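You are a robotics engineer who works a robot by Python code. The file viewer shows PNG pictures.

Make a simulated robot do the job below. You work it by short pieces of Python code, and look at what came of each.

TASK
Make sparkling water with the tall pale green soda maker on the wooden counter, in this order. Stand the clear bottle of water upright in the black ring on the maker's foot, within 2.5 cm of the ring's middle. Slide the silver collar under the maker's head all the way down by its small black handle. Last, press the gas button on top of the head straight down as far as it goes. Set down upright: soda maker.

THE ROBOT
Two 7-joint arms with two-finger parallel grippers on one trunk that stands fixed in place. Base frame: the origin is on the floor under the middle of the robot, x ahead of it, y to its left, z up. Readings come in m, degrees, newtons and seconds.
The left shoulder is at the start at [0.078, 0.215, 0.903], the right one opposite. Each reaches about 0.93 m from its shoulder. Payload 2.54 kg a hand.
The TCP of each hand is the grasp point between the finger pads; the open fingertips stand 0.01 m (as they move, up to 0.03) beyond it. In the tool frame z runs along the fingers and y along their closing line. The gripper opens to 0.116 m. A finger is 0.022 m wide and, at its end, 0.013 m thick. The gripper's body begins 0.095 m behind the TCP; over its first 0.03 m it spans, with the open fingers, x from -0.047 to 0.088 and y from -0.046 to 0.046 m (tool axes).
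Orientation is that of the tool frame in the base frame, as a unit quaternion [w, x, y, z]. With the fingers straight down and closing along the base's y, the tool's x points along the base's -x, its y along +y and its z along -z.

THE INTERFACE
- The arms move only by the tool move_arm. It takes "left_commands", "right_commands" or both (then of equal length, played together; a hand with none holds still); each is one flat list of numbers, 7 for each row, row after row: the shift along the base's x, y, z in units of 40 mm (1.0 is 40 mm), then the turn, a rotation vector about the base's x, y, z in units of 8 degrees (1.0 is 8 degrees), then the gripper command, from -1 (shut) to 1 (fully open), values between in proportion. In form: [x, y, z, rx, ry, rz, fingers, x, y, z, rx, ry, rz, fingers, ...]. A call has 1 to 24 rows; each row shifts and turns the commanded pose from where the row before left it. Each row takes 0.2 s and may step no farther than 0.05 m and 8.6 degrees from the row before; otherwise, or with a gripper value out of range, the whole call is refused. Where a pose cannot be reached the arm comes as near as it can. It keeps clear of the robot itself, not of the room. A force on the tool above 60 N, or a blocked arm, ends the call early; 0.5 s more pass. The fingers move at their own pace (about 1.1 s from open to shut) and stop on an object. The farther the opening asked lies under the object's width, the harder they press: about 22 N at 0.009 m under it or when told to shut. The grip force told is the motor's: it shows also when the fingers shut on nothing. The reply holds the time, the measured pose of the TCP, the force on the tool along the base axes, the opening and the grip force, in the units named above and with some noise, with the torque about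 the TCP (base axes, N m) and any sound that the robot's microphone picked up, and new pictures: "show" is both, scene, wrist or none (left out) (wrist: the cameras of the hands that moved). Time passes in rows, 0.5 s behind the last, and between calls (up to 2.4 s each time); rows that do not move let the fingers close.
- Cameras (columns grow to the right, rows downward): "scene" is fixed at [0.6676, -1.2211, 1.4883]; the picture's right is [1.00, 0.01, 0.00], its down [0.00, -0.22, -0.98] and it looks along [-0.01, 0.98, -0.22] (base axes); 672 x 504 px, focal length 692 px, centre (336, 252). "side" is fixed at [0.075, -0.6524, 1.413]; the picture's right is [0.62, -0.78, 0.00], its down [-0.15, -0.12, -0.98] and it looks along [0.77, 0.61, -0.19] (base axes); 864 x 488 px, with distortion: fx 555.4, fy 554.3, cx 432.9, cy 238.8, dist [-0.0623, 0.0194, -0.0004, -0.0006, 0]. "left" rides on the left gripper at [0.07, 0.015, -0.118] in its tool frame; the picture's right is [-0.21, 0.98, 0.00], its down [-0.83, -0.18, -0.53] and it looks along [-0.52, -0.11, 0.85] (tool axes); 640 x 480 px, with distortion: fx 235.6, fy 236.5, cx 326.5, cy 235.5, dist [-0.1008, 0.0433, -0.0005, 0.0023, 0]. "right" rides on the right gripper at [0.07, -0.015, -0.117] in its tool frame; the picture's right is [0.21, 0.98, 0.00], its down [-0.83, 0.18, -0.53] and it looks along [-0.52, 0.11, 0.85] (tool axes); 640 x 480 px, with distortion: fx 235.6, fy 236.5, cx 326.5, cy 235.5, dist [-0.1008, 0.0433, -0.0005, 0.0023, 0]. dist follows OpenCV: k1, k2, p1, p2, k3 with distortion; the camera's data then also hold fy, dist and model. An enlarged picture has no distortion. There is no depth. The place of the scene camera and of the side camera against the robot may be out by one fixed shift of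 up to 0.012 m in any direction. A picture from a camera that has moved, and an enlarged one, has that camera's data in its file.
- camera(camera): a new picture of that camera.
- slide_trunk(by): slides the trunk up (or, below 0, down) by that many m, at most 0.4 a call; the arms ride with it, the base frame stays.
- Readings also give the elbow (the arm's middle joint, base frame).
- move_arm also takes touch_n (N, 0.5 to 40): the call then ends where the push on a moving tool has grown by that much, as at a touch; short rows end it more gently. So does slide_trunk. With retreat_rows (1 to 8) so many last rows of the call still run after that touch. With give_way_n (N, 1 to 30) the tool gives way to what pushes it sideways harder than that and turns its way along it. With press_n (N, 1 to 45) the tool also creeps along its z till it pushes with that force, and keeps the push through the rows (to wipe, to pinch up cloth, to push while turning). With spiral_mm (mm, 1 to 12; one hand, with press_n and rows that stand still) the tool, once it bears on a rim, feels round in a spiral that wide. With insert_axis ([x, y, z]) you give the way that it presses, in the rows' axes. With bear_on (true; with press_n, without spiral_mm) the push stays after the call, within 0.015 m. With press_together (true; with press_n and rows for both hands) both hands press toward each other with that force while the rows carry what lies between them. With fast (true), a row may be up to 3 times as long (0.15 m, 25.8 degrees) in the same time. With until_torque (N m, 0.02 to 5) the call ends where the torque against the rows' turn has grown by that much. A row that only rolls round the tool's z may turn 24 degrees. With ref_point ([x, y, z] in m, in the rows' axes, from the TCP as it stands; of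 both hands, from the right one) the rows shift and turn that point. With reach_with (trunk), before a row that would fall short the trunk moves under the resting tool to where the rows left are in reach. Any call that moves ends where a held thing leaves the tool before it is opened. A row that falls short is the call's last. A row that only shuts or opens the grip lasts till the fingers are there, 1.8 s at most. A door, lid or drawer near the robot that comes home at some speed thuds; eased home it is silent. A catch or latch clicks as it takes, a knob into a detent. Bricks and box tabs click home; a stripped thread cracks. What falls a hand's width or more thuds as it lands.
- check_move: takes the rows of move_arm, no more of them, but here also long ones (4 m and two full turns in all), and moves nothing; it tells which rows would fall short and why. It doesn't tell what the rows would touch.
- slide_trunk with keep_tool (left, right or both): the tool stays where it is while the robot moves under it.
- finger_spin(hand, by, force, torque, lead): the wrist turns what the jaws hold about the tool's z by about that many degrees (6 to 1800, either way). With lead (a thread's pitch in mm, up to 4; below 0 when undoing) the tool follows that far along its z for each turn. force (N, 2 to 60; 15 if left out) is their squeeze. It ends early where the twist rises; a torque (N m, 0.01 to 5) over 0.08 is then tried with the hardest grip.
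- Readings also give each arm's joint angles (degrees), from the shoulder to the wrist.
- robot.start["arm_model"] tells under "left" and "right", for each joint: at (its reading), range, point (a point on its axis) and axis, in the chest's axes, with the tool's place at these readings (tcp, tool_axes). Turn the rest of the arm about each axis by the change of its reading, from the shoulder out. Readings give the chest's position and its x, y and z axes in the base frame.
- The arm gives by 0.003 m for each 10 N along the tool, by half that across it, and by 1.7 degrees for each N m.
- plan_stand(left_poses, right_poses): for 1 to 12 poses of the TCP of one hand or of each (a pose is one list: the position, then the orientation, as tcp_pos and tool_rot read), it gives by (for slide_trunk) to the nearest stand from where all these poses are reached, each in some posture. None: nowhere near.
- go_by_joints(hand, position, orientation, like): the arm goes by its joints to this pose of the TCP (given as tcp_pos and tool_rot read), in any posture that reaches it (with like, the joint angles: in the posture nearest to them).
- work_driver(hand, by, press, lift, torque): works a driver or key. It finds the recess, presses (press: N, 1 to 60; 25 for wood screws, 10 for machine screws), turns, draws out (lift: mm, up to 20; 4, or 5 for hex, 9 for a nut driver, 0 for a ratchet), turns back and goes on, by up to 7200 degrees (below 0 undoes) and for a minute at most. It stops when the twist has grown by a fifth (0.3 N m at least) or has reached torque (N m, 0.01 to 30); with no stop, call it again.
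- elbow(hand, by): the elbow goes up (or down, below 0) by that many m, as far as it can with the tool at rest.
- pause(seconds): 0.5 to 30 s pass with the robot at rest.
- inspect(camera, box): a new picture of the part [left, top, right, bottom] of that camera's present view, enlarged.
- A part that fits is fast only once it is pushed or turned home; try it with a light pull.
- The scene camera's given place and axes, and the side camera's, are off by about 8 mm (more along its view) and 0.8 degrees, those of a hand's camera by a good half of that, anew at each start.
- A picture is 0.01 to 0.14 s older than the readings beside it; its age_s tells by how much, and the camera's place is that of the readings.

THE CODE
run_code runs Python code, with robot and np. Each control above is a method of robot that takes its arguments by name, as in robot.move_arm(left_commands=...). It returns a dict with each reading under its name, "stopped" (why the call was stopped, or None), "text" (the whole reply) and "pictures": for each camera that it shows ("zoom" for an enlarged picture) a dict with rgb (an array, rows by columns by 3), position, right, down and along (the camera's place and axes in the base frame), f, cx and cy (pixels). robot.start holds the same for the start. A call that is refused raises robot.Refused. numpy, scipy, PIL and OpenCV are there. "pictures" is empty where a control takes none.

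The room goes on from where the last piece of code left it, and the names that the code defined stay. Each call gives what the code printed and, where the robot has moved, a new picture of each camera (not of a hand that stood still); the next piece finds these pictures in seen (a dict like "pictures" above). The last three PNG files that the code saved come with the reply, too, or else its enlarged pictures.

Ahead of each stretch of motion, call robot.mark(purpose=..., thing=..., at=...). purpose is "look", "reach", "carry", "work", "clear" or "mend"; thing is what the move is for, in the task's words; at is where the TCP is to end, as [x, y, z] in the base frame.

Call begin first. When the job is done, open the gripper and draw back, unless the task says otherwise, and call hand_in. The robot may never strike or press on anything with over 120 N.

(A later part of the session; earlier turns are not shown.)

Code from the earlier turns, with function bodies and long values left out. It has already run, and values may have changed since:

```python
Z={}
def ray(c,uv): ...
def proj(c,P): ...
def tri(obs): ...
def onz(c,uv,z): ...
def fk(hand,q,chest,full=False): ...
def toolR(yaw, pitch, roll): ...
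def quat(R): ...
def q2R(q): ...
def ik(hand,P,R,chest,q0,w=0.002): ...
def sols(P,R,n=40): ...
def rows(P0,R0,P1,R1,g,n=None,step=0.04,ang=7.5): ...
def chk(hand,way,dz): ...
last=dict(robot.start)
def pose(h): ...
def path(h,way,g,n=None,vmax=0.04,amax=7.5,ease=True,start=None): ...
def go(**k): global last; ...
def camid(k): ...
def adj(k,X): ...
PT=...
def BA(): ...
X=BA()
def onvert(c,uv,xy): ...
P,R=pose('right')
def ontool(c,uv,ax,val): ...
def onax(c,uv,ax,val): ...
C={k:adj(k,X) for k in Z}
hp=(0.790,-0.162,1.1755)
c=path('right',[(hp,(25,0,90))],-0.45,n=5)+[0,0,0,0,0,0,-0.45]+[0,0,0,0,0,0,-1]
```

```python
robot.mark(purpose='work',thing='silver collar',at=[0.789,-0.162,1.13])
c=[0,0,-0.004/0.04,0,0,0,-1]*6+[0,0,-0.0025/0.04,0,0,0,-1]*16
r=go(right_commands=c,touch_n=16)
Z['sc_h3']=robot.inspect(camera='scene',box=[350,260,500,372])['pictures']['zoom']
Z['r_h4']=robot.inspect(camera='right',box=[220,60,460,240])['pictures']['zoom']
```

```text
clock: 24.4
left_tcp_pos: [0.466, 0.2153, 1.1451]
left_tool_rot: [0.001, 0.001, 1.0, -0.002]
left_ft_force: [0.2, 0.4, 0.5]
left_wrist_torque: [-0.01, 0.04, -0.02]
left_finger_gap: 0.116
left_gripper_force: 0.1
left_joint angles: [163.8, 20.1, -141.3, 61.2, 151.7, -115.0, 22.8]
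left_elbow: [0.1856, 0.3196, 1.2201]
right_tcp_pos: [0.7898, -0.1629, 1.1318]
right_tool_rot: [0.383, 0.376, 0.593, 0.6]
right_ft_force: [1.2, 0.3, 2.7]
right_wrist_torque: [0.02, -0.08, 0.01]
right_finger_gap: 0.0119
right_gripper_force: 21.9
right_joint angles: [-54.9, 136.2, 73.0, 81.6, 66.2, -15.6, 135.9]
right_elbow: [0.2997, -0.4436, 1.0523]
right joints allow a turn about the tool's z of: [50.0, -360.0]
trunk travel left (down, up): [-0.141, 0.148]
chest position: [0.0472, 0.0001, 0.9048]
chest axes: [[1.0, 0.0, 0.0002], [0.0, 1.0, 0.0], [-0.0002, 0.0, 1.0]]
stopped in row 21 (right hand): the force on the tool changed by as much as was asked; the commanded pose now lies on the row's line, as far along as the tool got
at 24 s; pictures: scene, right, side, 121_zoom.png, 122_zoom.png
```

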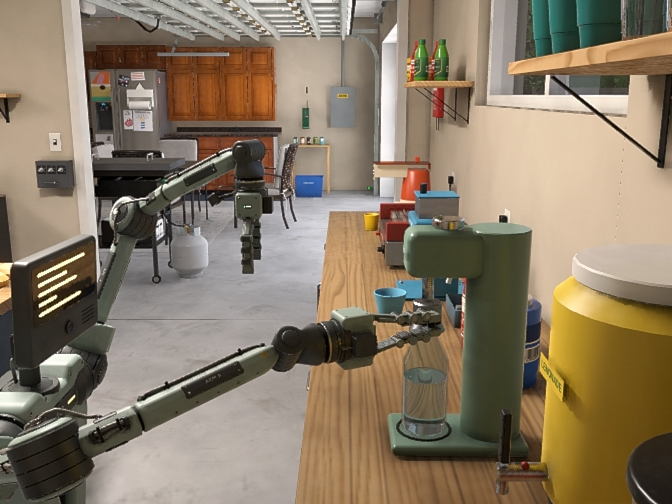

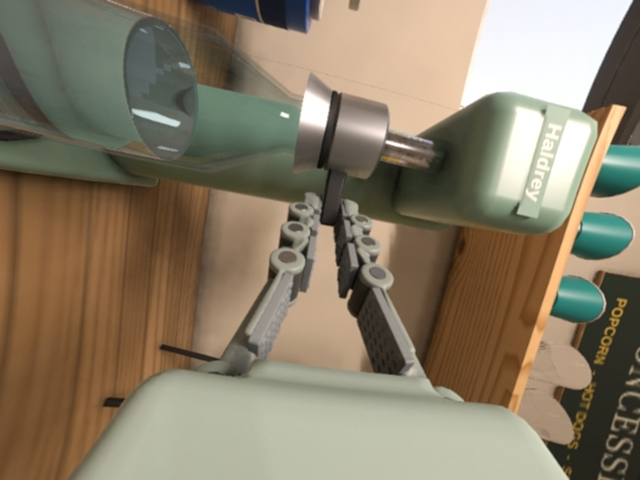

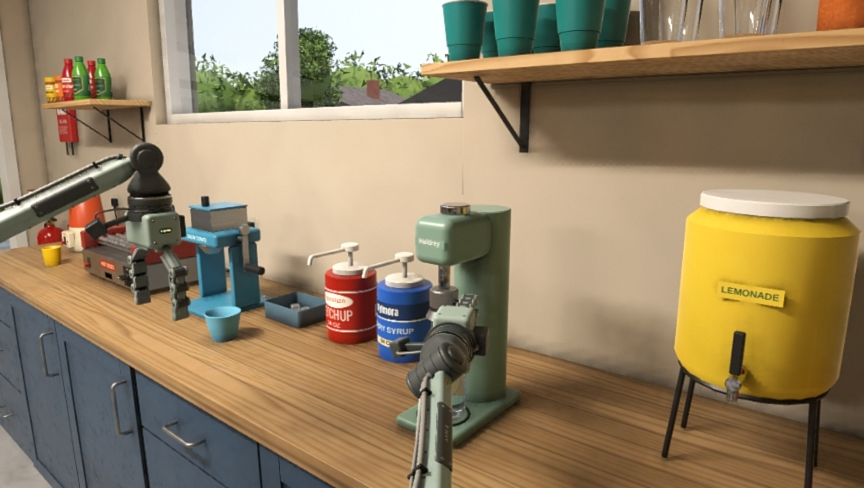

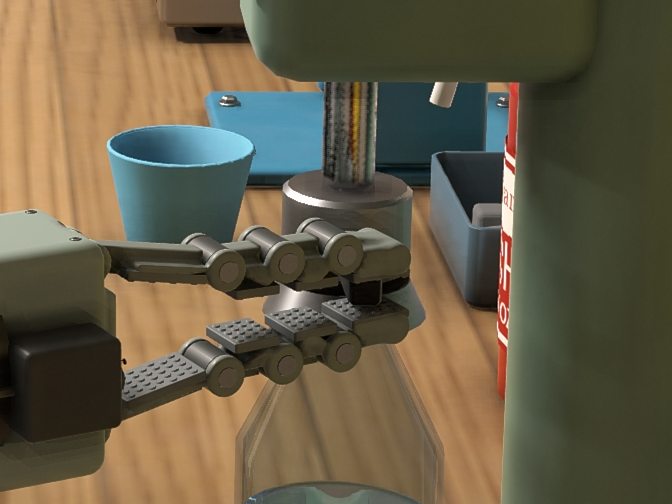

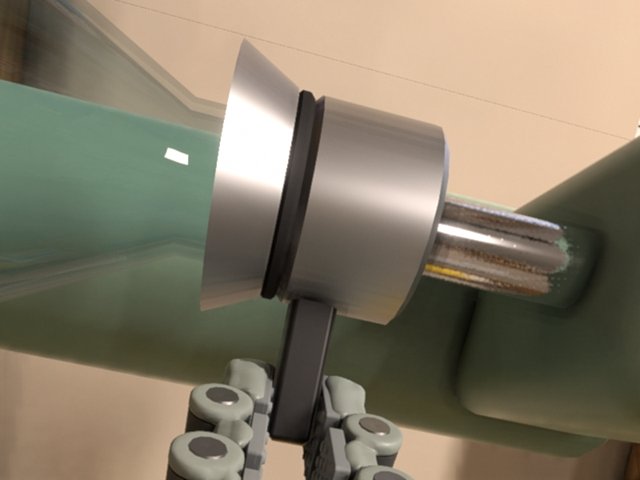

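```python
cp=(0.66,-0.25,1.132)
robot.mark(purpose='clear',thing='small black handle of the silver collar',at=list(cp))
c=[0,0,0,0,0,0,-0.35]+path('right',[((0.745,-0.186,1.132),(25,0,90)),(cp,(25,0,90))],[-0.35,-0.35,0.3,1],n=8)
r=go(right_commands=c)
Z['sc_h4']=robot.inspect(camera='scene',box=[350,260,500,372])['pictures']['zoom']
Z['si_h4']=robot.inspect(camera='side',box=[370,195,560,345])['pictures']['zoom']
dz=0.145
Pl,Rl=pose('left')
bp=np.array((0.820,-0.094,1.330))
cl=path('left',[((0.70,-0.02,1.335-dz),(-20,24,0)),(bp-[0,0,dz],(-22,15,0))],[1,-1,-1],n=16)
print(robot.check_move(left_commands=cl+[0,0,-1,0,0,0,-1])['text'])
```

```text
clock: 27.6
left_tcp_pos: [0.4662, 0.2152, 1.145]
left_tool_rot: [0.001, 0.001, 1.0, -0.002]
left_ft_force: [-0.4, -0.5, 0.5]
left_wrist_torque: [0.0, 0.01, -0.01]
left_finger_gap: 0.116
left_gripper_force: 0.1
left_joint angles: [163.8, 20.1, -141.3, 61.3, 151.7, -115.0, 22.8]
left_elbow: [0.1856, 0.3196, 1.2201]
right_tcp_pos: [0.6596, -0.249, 1.1301]
right_tool_rot: [0.379, 0.38, 0.601, 0.592]
right_ft_force: [0.7, 0.2, 0.1]
right_wrist_torque: [0.0, -0.02, 0.03]
right_finger_gap: 0.116
right_gripper_force: 0.0
right_joint angles: [-40.7, 112.9, 68.4, 104.5, 79.8, -23.2, 122.0]
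right_elbow: [0.1806, -0.5278, 1.0152]
right joints allow a turn about the tool's z of: [50.0, -360.0]
trunk travel left (down, up): [-0.141, 0.148]
chest position: [0.0473, 0.0001, 0.9049]
chest axes: [[1.0, 0.0, 0.0], [0.0, 1.0, 0.0], [0.0, 0.0, 1.0]]
every row is in reach
at 28 s; pictures: scene, right, side, 125_zoom.png, 126_zoom.png
```

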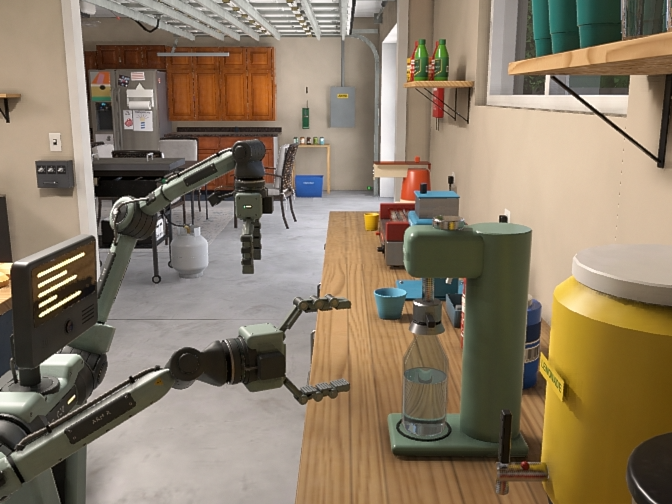

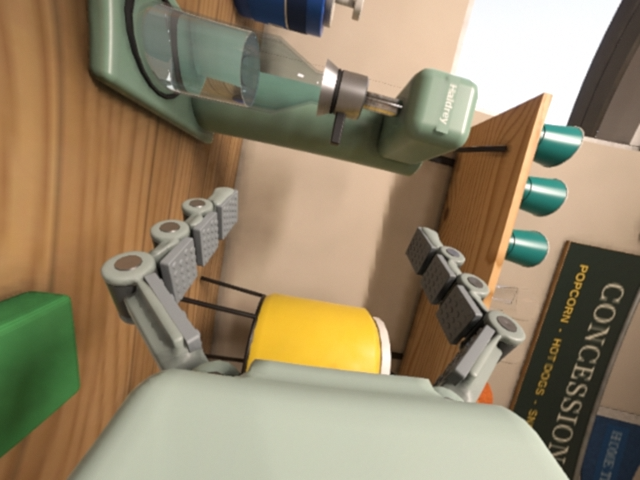

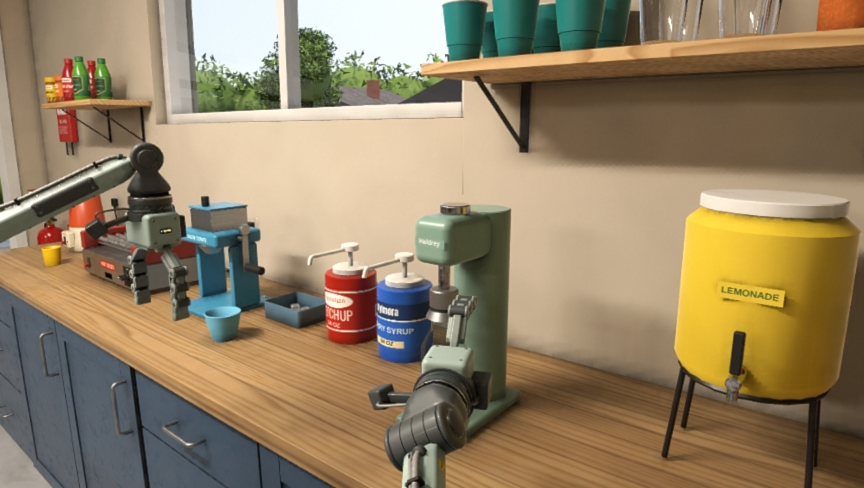

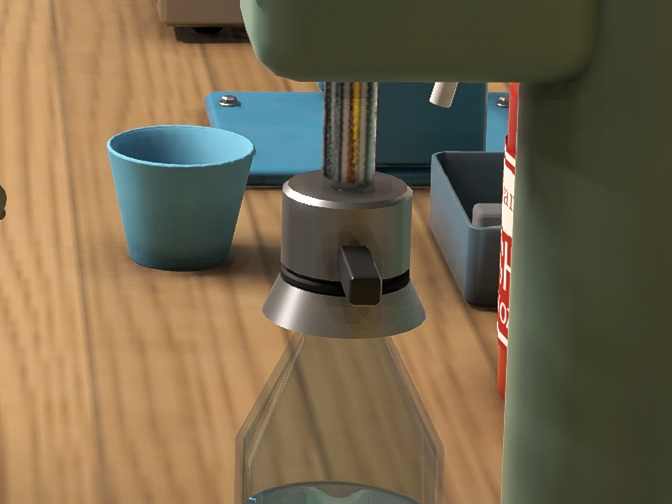

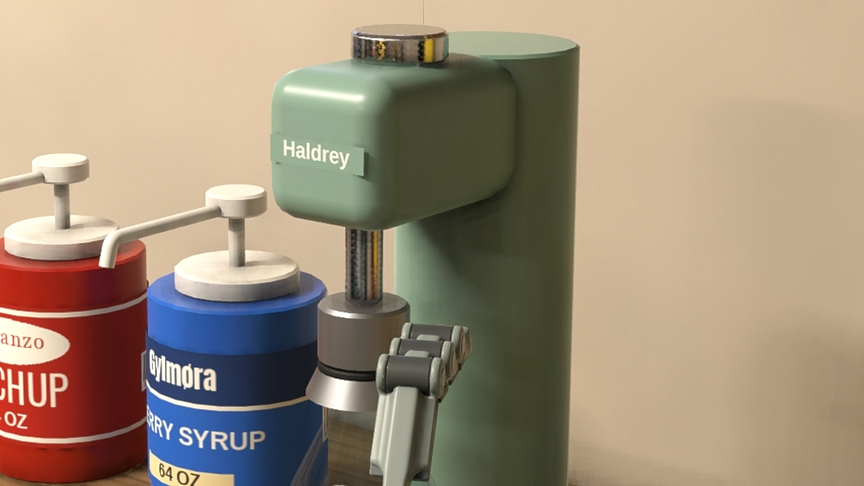

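```python
robot.mark(purpose='reach',thing='gas button',at=[float(v) for v in bp])
r=robot.slide_trunk(by=0.144);last={**last,**r};print(r['text'])
cl=path('left',[((0.70,-0.02,1.335),(-20,24,0)),(bp,(-22,15,0))],[1,-1,-1],n=17)
t=robot.check_move(left_commands=cl+[0,0,-1,0,0,0,-1])['text'];print(t)
if t.startswith('every row') and not r['stopped']:
    r=go(left_commands=cl)
    Z['sc_p1']=robot.inspect(camera='scene',box=[385,175,505,265])['pictures']['zoom']
    Z['si_p1']=robot.inspect(camera='side',box=[385,160,525,250])['pictures']['zoom']
    Z['l_p1']=robot.inspect(camera='left',box=[240,110,420,290])['pictures']['zoom']
```

```text
clock: 29.9
left_tcp_pos: [0.4667, 0.2142, 1.289]
left_tool_rot: [0.0, 0.001, 1.0, -0.002]
left_ft_force: [-0.4, 0.1, 0.4]
left_wrist_torque: [0.01, -0.02, 0.0]
left_finger_gap: 0.116
left_gripper_force: 0.1
left_joint angles: [163.6, 20.0, -140.9, 60.7, 151.6, -115.4, 22.8]
left_elbow: [0.1874, 0.3227, 1.3634]
right_tcp_pos: [0.6602, -0.2493, 1.2745]
right_tool_rot: [0.377, 0.381, 0.6, 0.593]
right_ft_force: [0.9, 0.0, -0.3]
right_wrist_torque: [0.02, 0.01, -0.01]
right_finger_gap: 0.116
right_gripper_force: 0.0
right_joint angles: [-42.5, 112.8, 70.8, 104.3, 79.9, -24.1, 121.5]
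right_elbow: [0.1874, -0.5313, 1.1573]
trunk travel left (down, up): [-0.285, 0.004]
chest position: [0.0486, -0.0003, 1.045]
chest axes: [[1.0, 0.0, -0.0002], [0.0, 1.0, 0.0], [0.0002, 0.0, 1.0]]
every row is in reach
clock: 33.8
left_tcp_pos: [0.8207, -0.0912, 1.3308]
left_tool_rot: [0.596, 0.151, 0.78, -0.117]
left_ft_force: [0.8, 0.4, 0.7]
left_wrist_torque: [0.03, 0.0, -0.04]
left_finger_gap: 0.0
left_gripper_force: 17.8
left_joint angles: [129.2, -3.8, -111.4, 34.0, 106.6, -38.5, 24.2]
left_elbow: [0.3517, 0.1753, 1.264]
right_tcp_pos: [0.6592, -0.2509, 1.2742]
right_tool_rot: [0.379, 0.38, 0.601, 0.593]
right_ft_force: [0.0, -0.5, -0.5]
right_wrist_torque: [-0.01, 0.03, -0.01]
right_finger_gap: 0.116
right_gripper_force: 0.0
right_joint angles: [-42.6, 112.6, 70.7, 104.4, 79.8, -23.9, 121.5]
right_elbow: [0.1868, -0.531, 1.1575]
left joints allow a turn about the tool's z of: [190.0, -150.0]
trunk travel left (down, up): [-0.285, 0.004]
chest position: [0.048, -0.0002, 1.0484]
chest axes: [[1.0, 0.0, 0.0001], [0.0, 1.0, 0.0], [-0.0001, 0.0, 1.0]]
at 34 s; pictures: scene, right, left, side, 132_zoom.png, 133_zoom.png, 134_zoom.png
```

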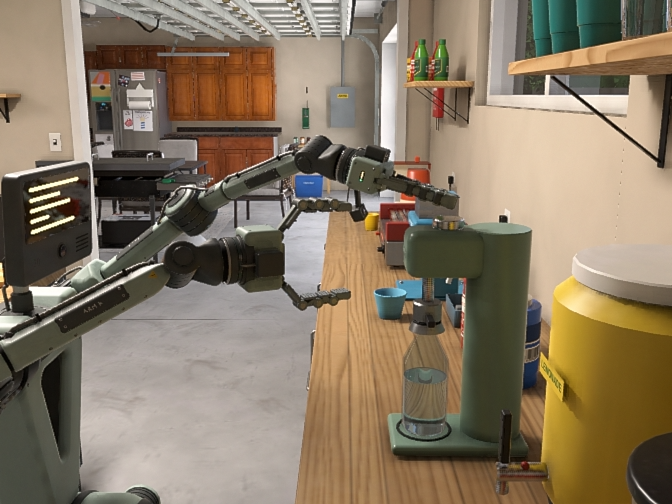

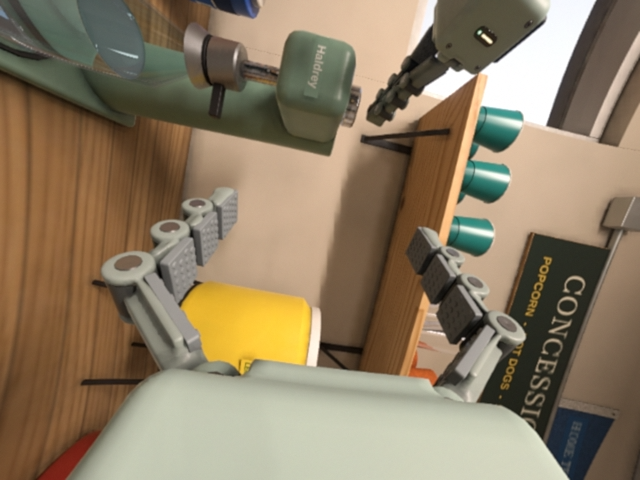

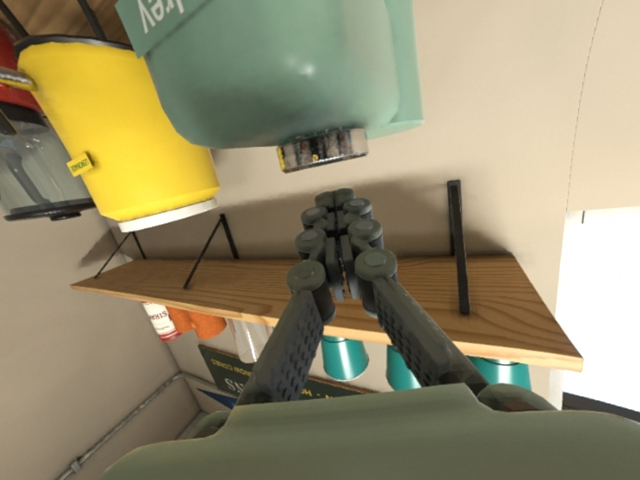

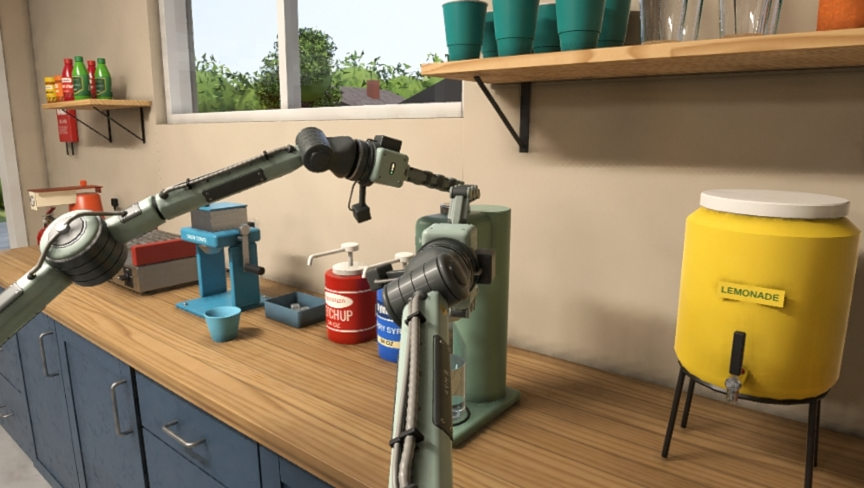

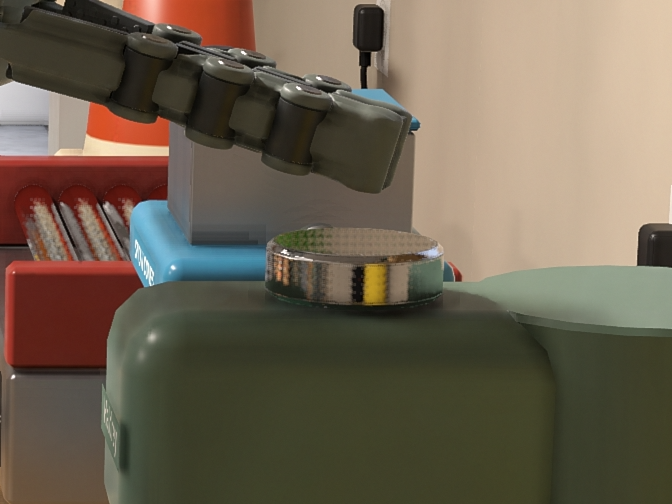

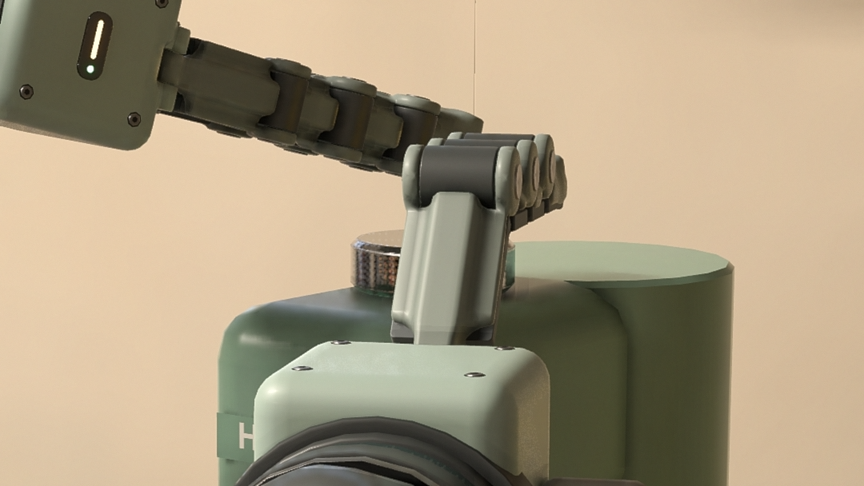

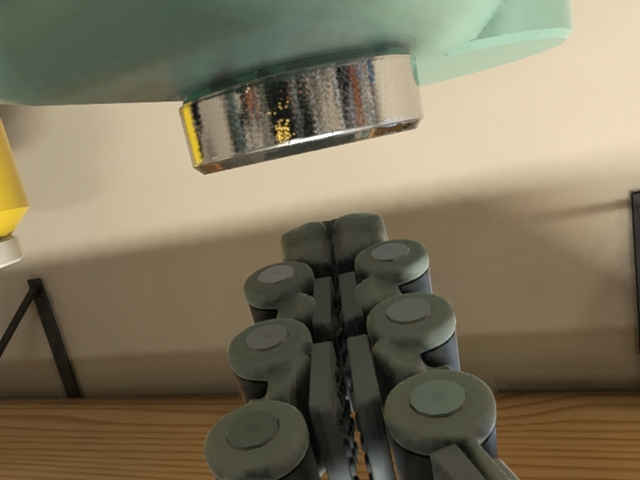

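```python
robot.mark(purpose='work',thing='gas button',at=[0.820,-0.093,1.300])
c=[0,-0.001/0.04,-0.005/0.04,0,0,0,-1]*2+[0,0,-0.004/0.04,0,0,0,-1]+[0,0,-0.0025/0.04,0,0,0,-1]*11+[0,0,0,0,0,0,-1]*3
r=go(left_commands=c,touch_n=38)
Z['sc_p2']=robot.inspect(camera='scene',box=[385,175,505,265])['pictures']['zoom']
Z['l_p2']=robot.inspect(camera='left',box=[240,110,420,290])['pictures']['zoom']
```

```text
clock: 37.3
left_tcp_pos: [0.8193, -0.0949, 1.3036]
left_tool_rot: [0.618, 0.147, 0.763, -0.121]
left_ft_force: [7.6, -2.5, 18.6]
left_mean force: [2.18, -0.89, 19.94]
left_wrist_torque: [-0.21, -0.55, 0.03]
left_finger_gap: 0.0
left_gripper_force: 16.3
left_joint angles: [131.6, -0.1, -119.5, 46.8, 99.5, -29.0, 39.5]
left_elbow: [0.345, 0.197, 1.2728]
right_tcp_pos: [0.6583, -0.2495, 1.2746]
right_tool_rot: [0.379, 0.38, 0.601, 0.593]
right_ft_force: [-0.4, -0.1, 0.0]
right_mean force: [0.6, -0.02, -0.14]
right_wrist_torque: [0.03, 0.03, -0.03]
right_finger_gap: 0.116
right_gripper_force: 0.0
right_joint angles: [-42.7, 112.6, 70.7, 104.5, 79.6, -23.8, 121.6]
right_elbow: [0.1868, -0.531, 1.1575]
left joints allow a turn about the tool's z of: [210.0, -140.0]
trunk travel left (down, up): [-0.285, 0.004]
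chest position: [0.0474, -0.0011, 1.0486]
chest axes: [[1.0, 0.0, 0.0018], [0.0, 1.0, 0.0001], [-0.0018, -0.0001, 1.0]]
heard: click
at 37 s; pictures: scene, left, side, 137_zoom.png, 138_zoom.png
```

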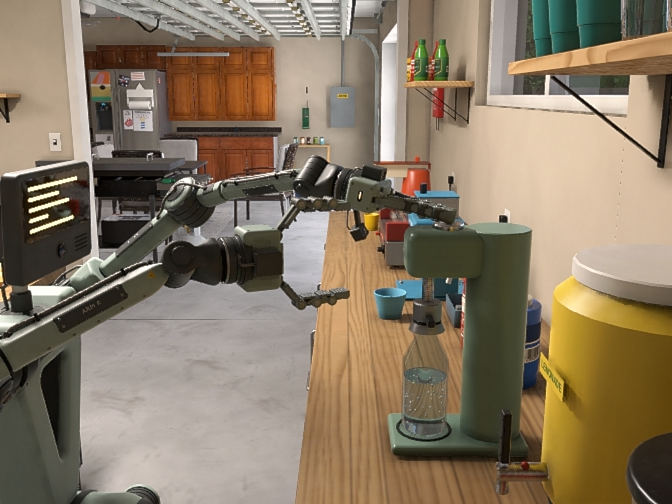

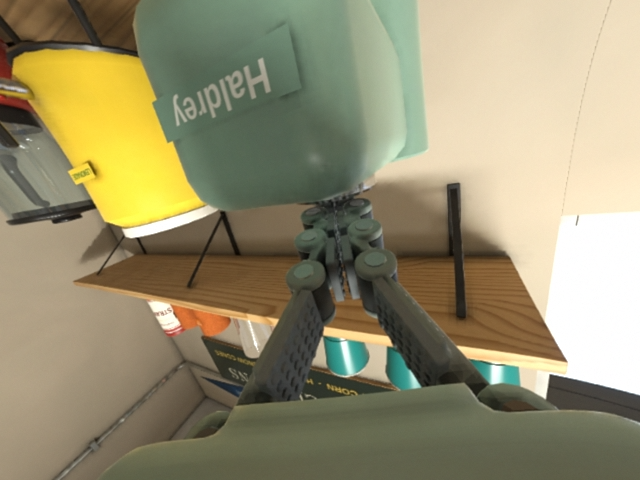

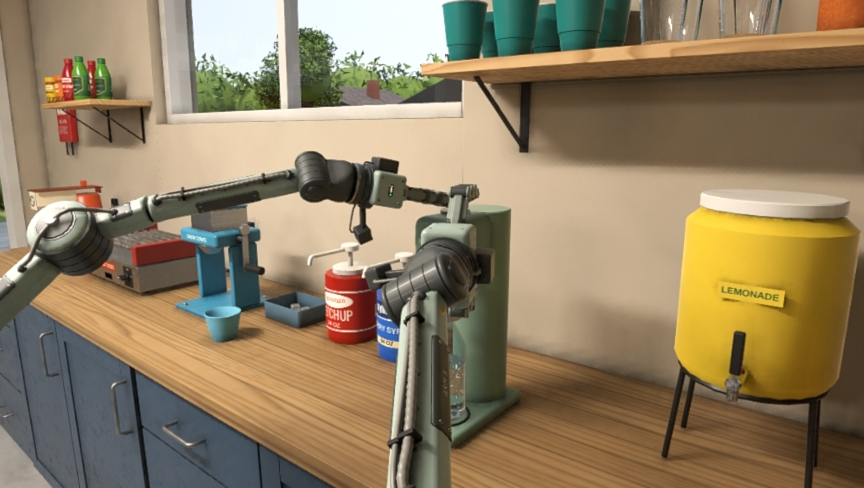

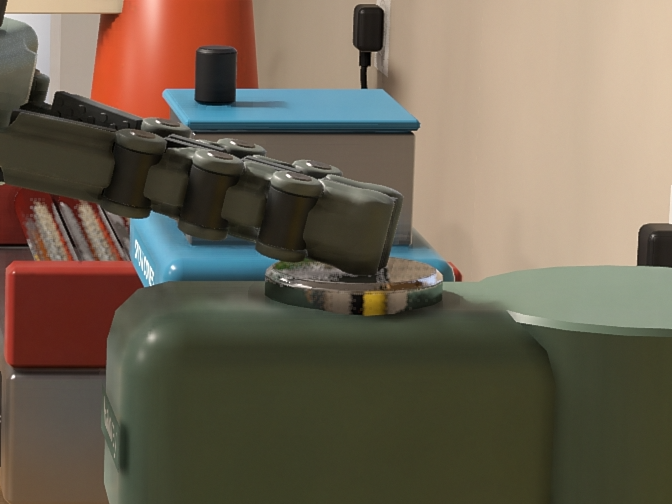

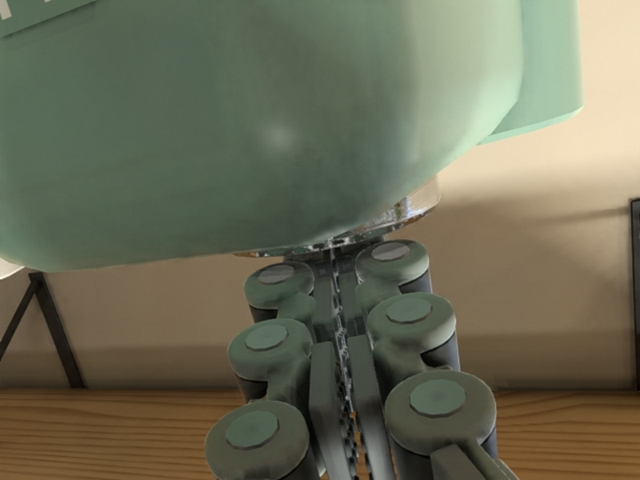

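```python
r=go(left_commands=[0,0,-0.002/0.04,0,0,0,-1]*2+[0,0,0,0,0,0,-1]*3)
Z['sc_p3']=robot.inspect(camera='scene',box=[385,175,505,265])['pictures']['zoom']
Z['sc_bot']=robot.inspect(camera='scene',box=[350,275,520,470])['pictures']['zoom']
```

```text
clock: 38.4
left_tcp_pos: [0.8188, -0.0947, 1.3033]
left_tool_rot: [0.621, 0.147, 0.76, -0.122]
left_ft_force: [-0.1, 0.8, 24.0]
left_mean force: [4.17, -0.23, 24.75]
left_wrist_torque: [-0.31, -0.85, 0.02]
left_finger_gap: 0.0
left_gripper_force: 16.2
left_joint angles: [131.8, 0.1, -120.2, 47.6, 98.5, -28.2, 41.1]
left_elbow: [0.3463, 0.199, 1.2768]
right_tcp_pos: [0.6579, -0.2492, 1.275]
right_tool_rot: [0.379, 0.38, 0.6, 0.593]
right_ft_force: [0.2, -0.6, 0.9]
right_mean force: [-0.28, -0.09, -0.02]
right_wrist_torque: [-0.01, -0.02, 0.01]
right_finger_gap: 0.116
right_gripper_force: 0.0
right_joint angles: [-42.6, 112.6, 70.7, 104.5, 79.6, -23.8, 121.5]
right_elbow: [0.1868, -0.531, 1.1575]
left joints allow a turn about the tool's z of: [210.0, -150.0]
trunk travel left (down, up): [-0.285, 0.004]
chest position: [0.0472, -0.001, 1.0486]
chest axes: [[1.0, 0.0, 0.0022], [0.0, 1.0, -0.0001], [-0.0022, 0.0001, 1.0]]
at 38 s; pictures: scene, side, 141_zoom.png, 142_zoom.png
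```

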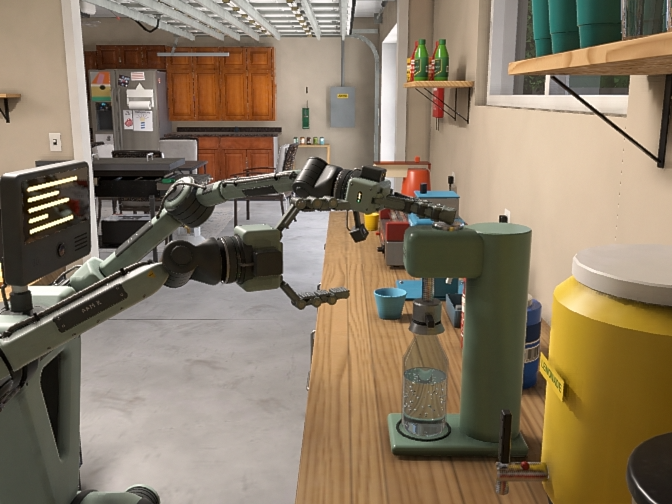

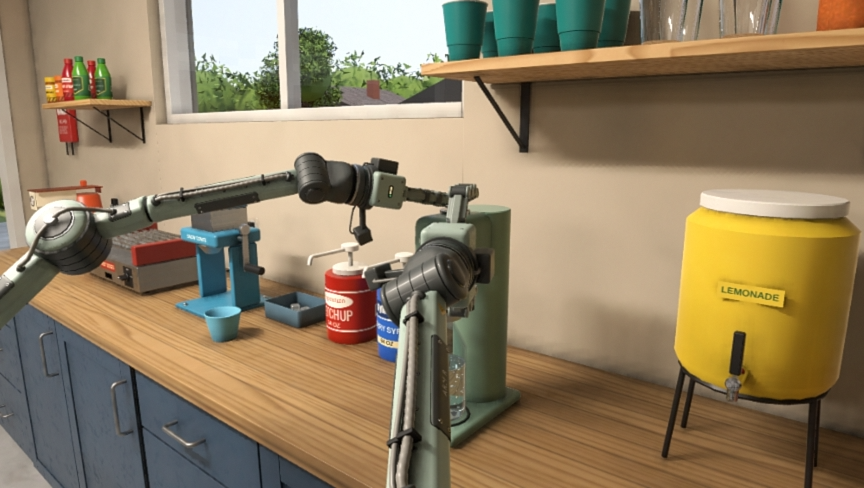

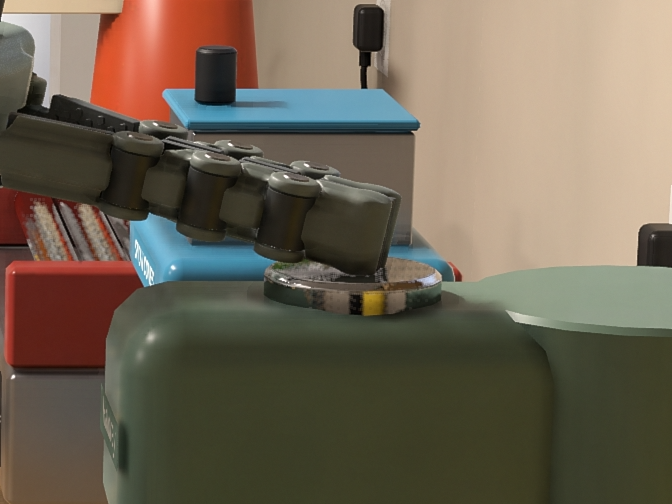

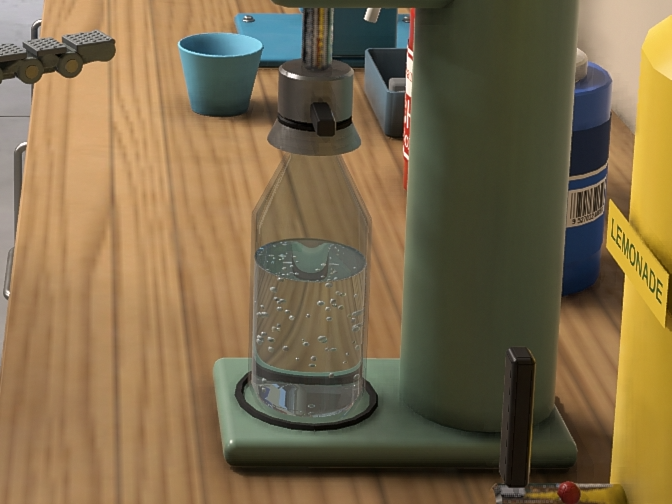

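```python
ep=(0.64,0.03,1.335)
robot.mark(purpose='clear',thing='gas button',at=list(ep))
c=[0,0,0.012/0.04,0,0,0,-1]+[0,0,0.017/0.04,0,0,0,-1]*2
c+=path('left',[(ep,(-22,15,0))],[-1,-1,0,1,1],n=8,start=(np.array((0.82,-0.094,1.331)),toolR(-22,15,0)))
r=go(left_commands=c)
Z['sc_end']=robot.inspect(camera='scene',box=[340,200,560,470])['pictures']['zoom']
Z['sc_h5']=robot.inspect(camera='scene',box=[350,260,500,372])['pictures']['zoom']
Z['r_end']=robot.inspect(camera='right',box=[0,0,400,200])['pictures']['zoom']
```

```text
clock: 41.1
left_tcp_pos: [0.6382, 0.0295, 1.3333]
left_tool_rot: [0.598, 0.149, 0.779, -0.116]
left_ft_force: [-0.6, 0.2, -0.2]
left_wrist_torque: [0.0, -0.01, 0.0]
left_finger_gap: 0.1157
left_gripper_force: 0.1
left_joint angles: [152.0, 31.1, -114.2, 93.5, 87.9, -41.8, 55.1]
left_elbow: [0.2296, 0.3797, 1.3169]
right_tcp_pos: [0.66, -0.2496, 1.2735]
right_tool_rot: [0.378, 0.38, 0.602, 0.592]
right_ft_force: [-0.2, 0.7, -0.4]
right_wrist_torque: [-0.03, -0.03, 0.01]
right_finger_gap: 0.116
right_gripper_force: 0.1
right_joint angles: [-42.6, 112.6, 70.7, 104.5, 79.6, -23.8, 121.6]
right_elbow: [0.1844, -0.5302, 1.1576]
left joints allow a turn about the tool's z of: [220.0, -120.0]
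trunk travel left (down, up): [-0.285, 0.004]
chest position: [0.0482, -0.0, 1.0493]
chest axes: [[1.0, 0.0, -0.0002], [0.0, 1.0, 0.0001], [0.0002, -0.0001, 1.0]]
at 41 s; pictures: scene, left, side, 145_zoom.png, 146_zoom.png, 147_zoom.png
```

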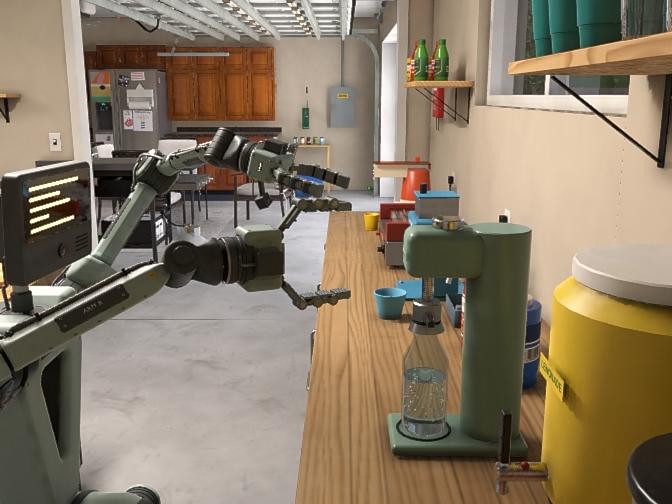

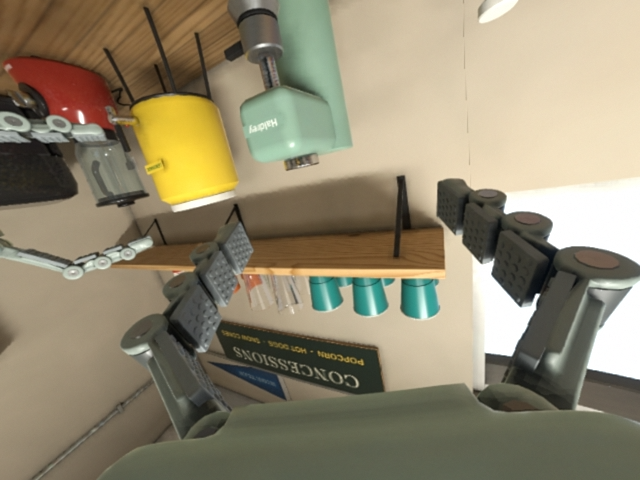

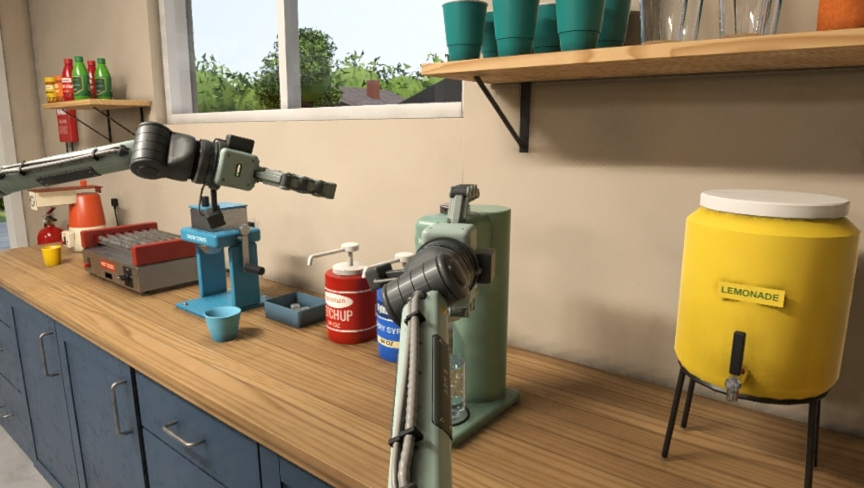

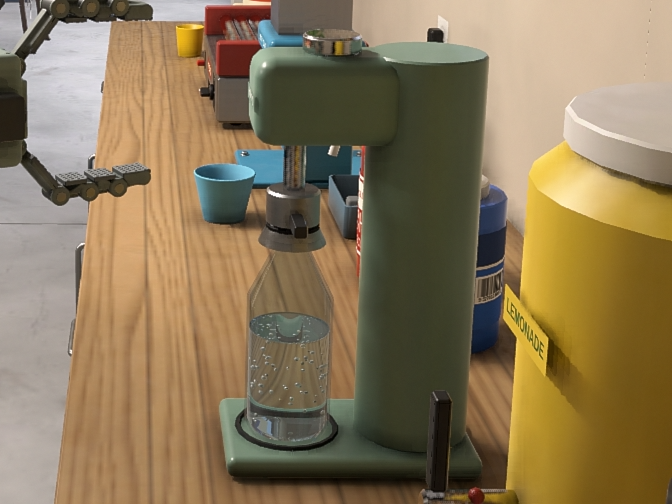

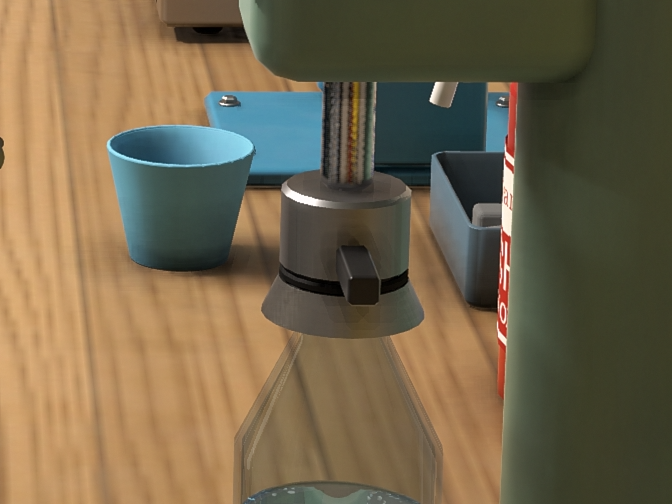

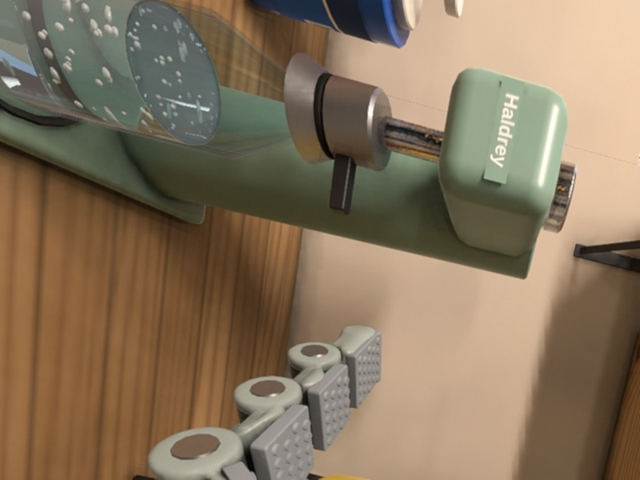

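Request:
hand_in()

```text
Handed in.
```

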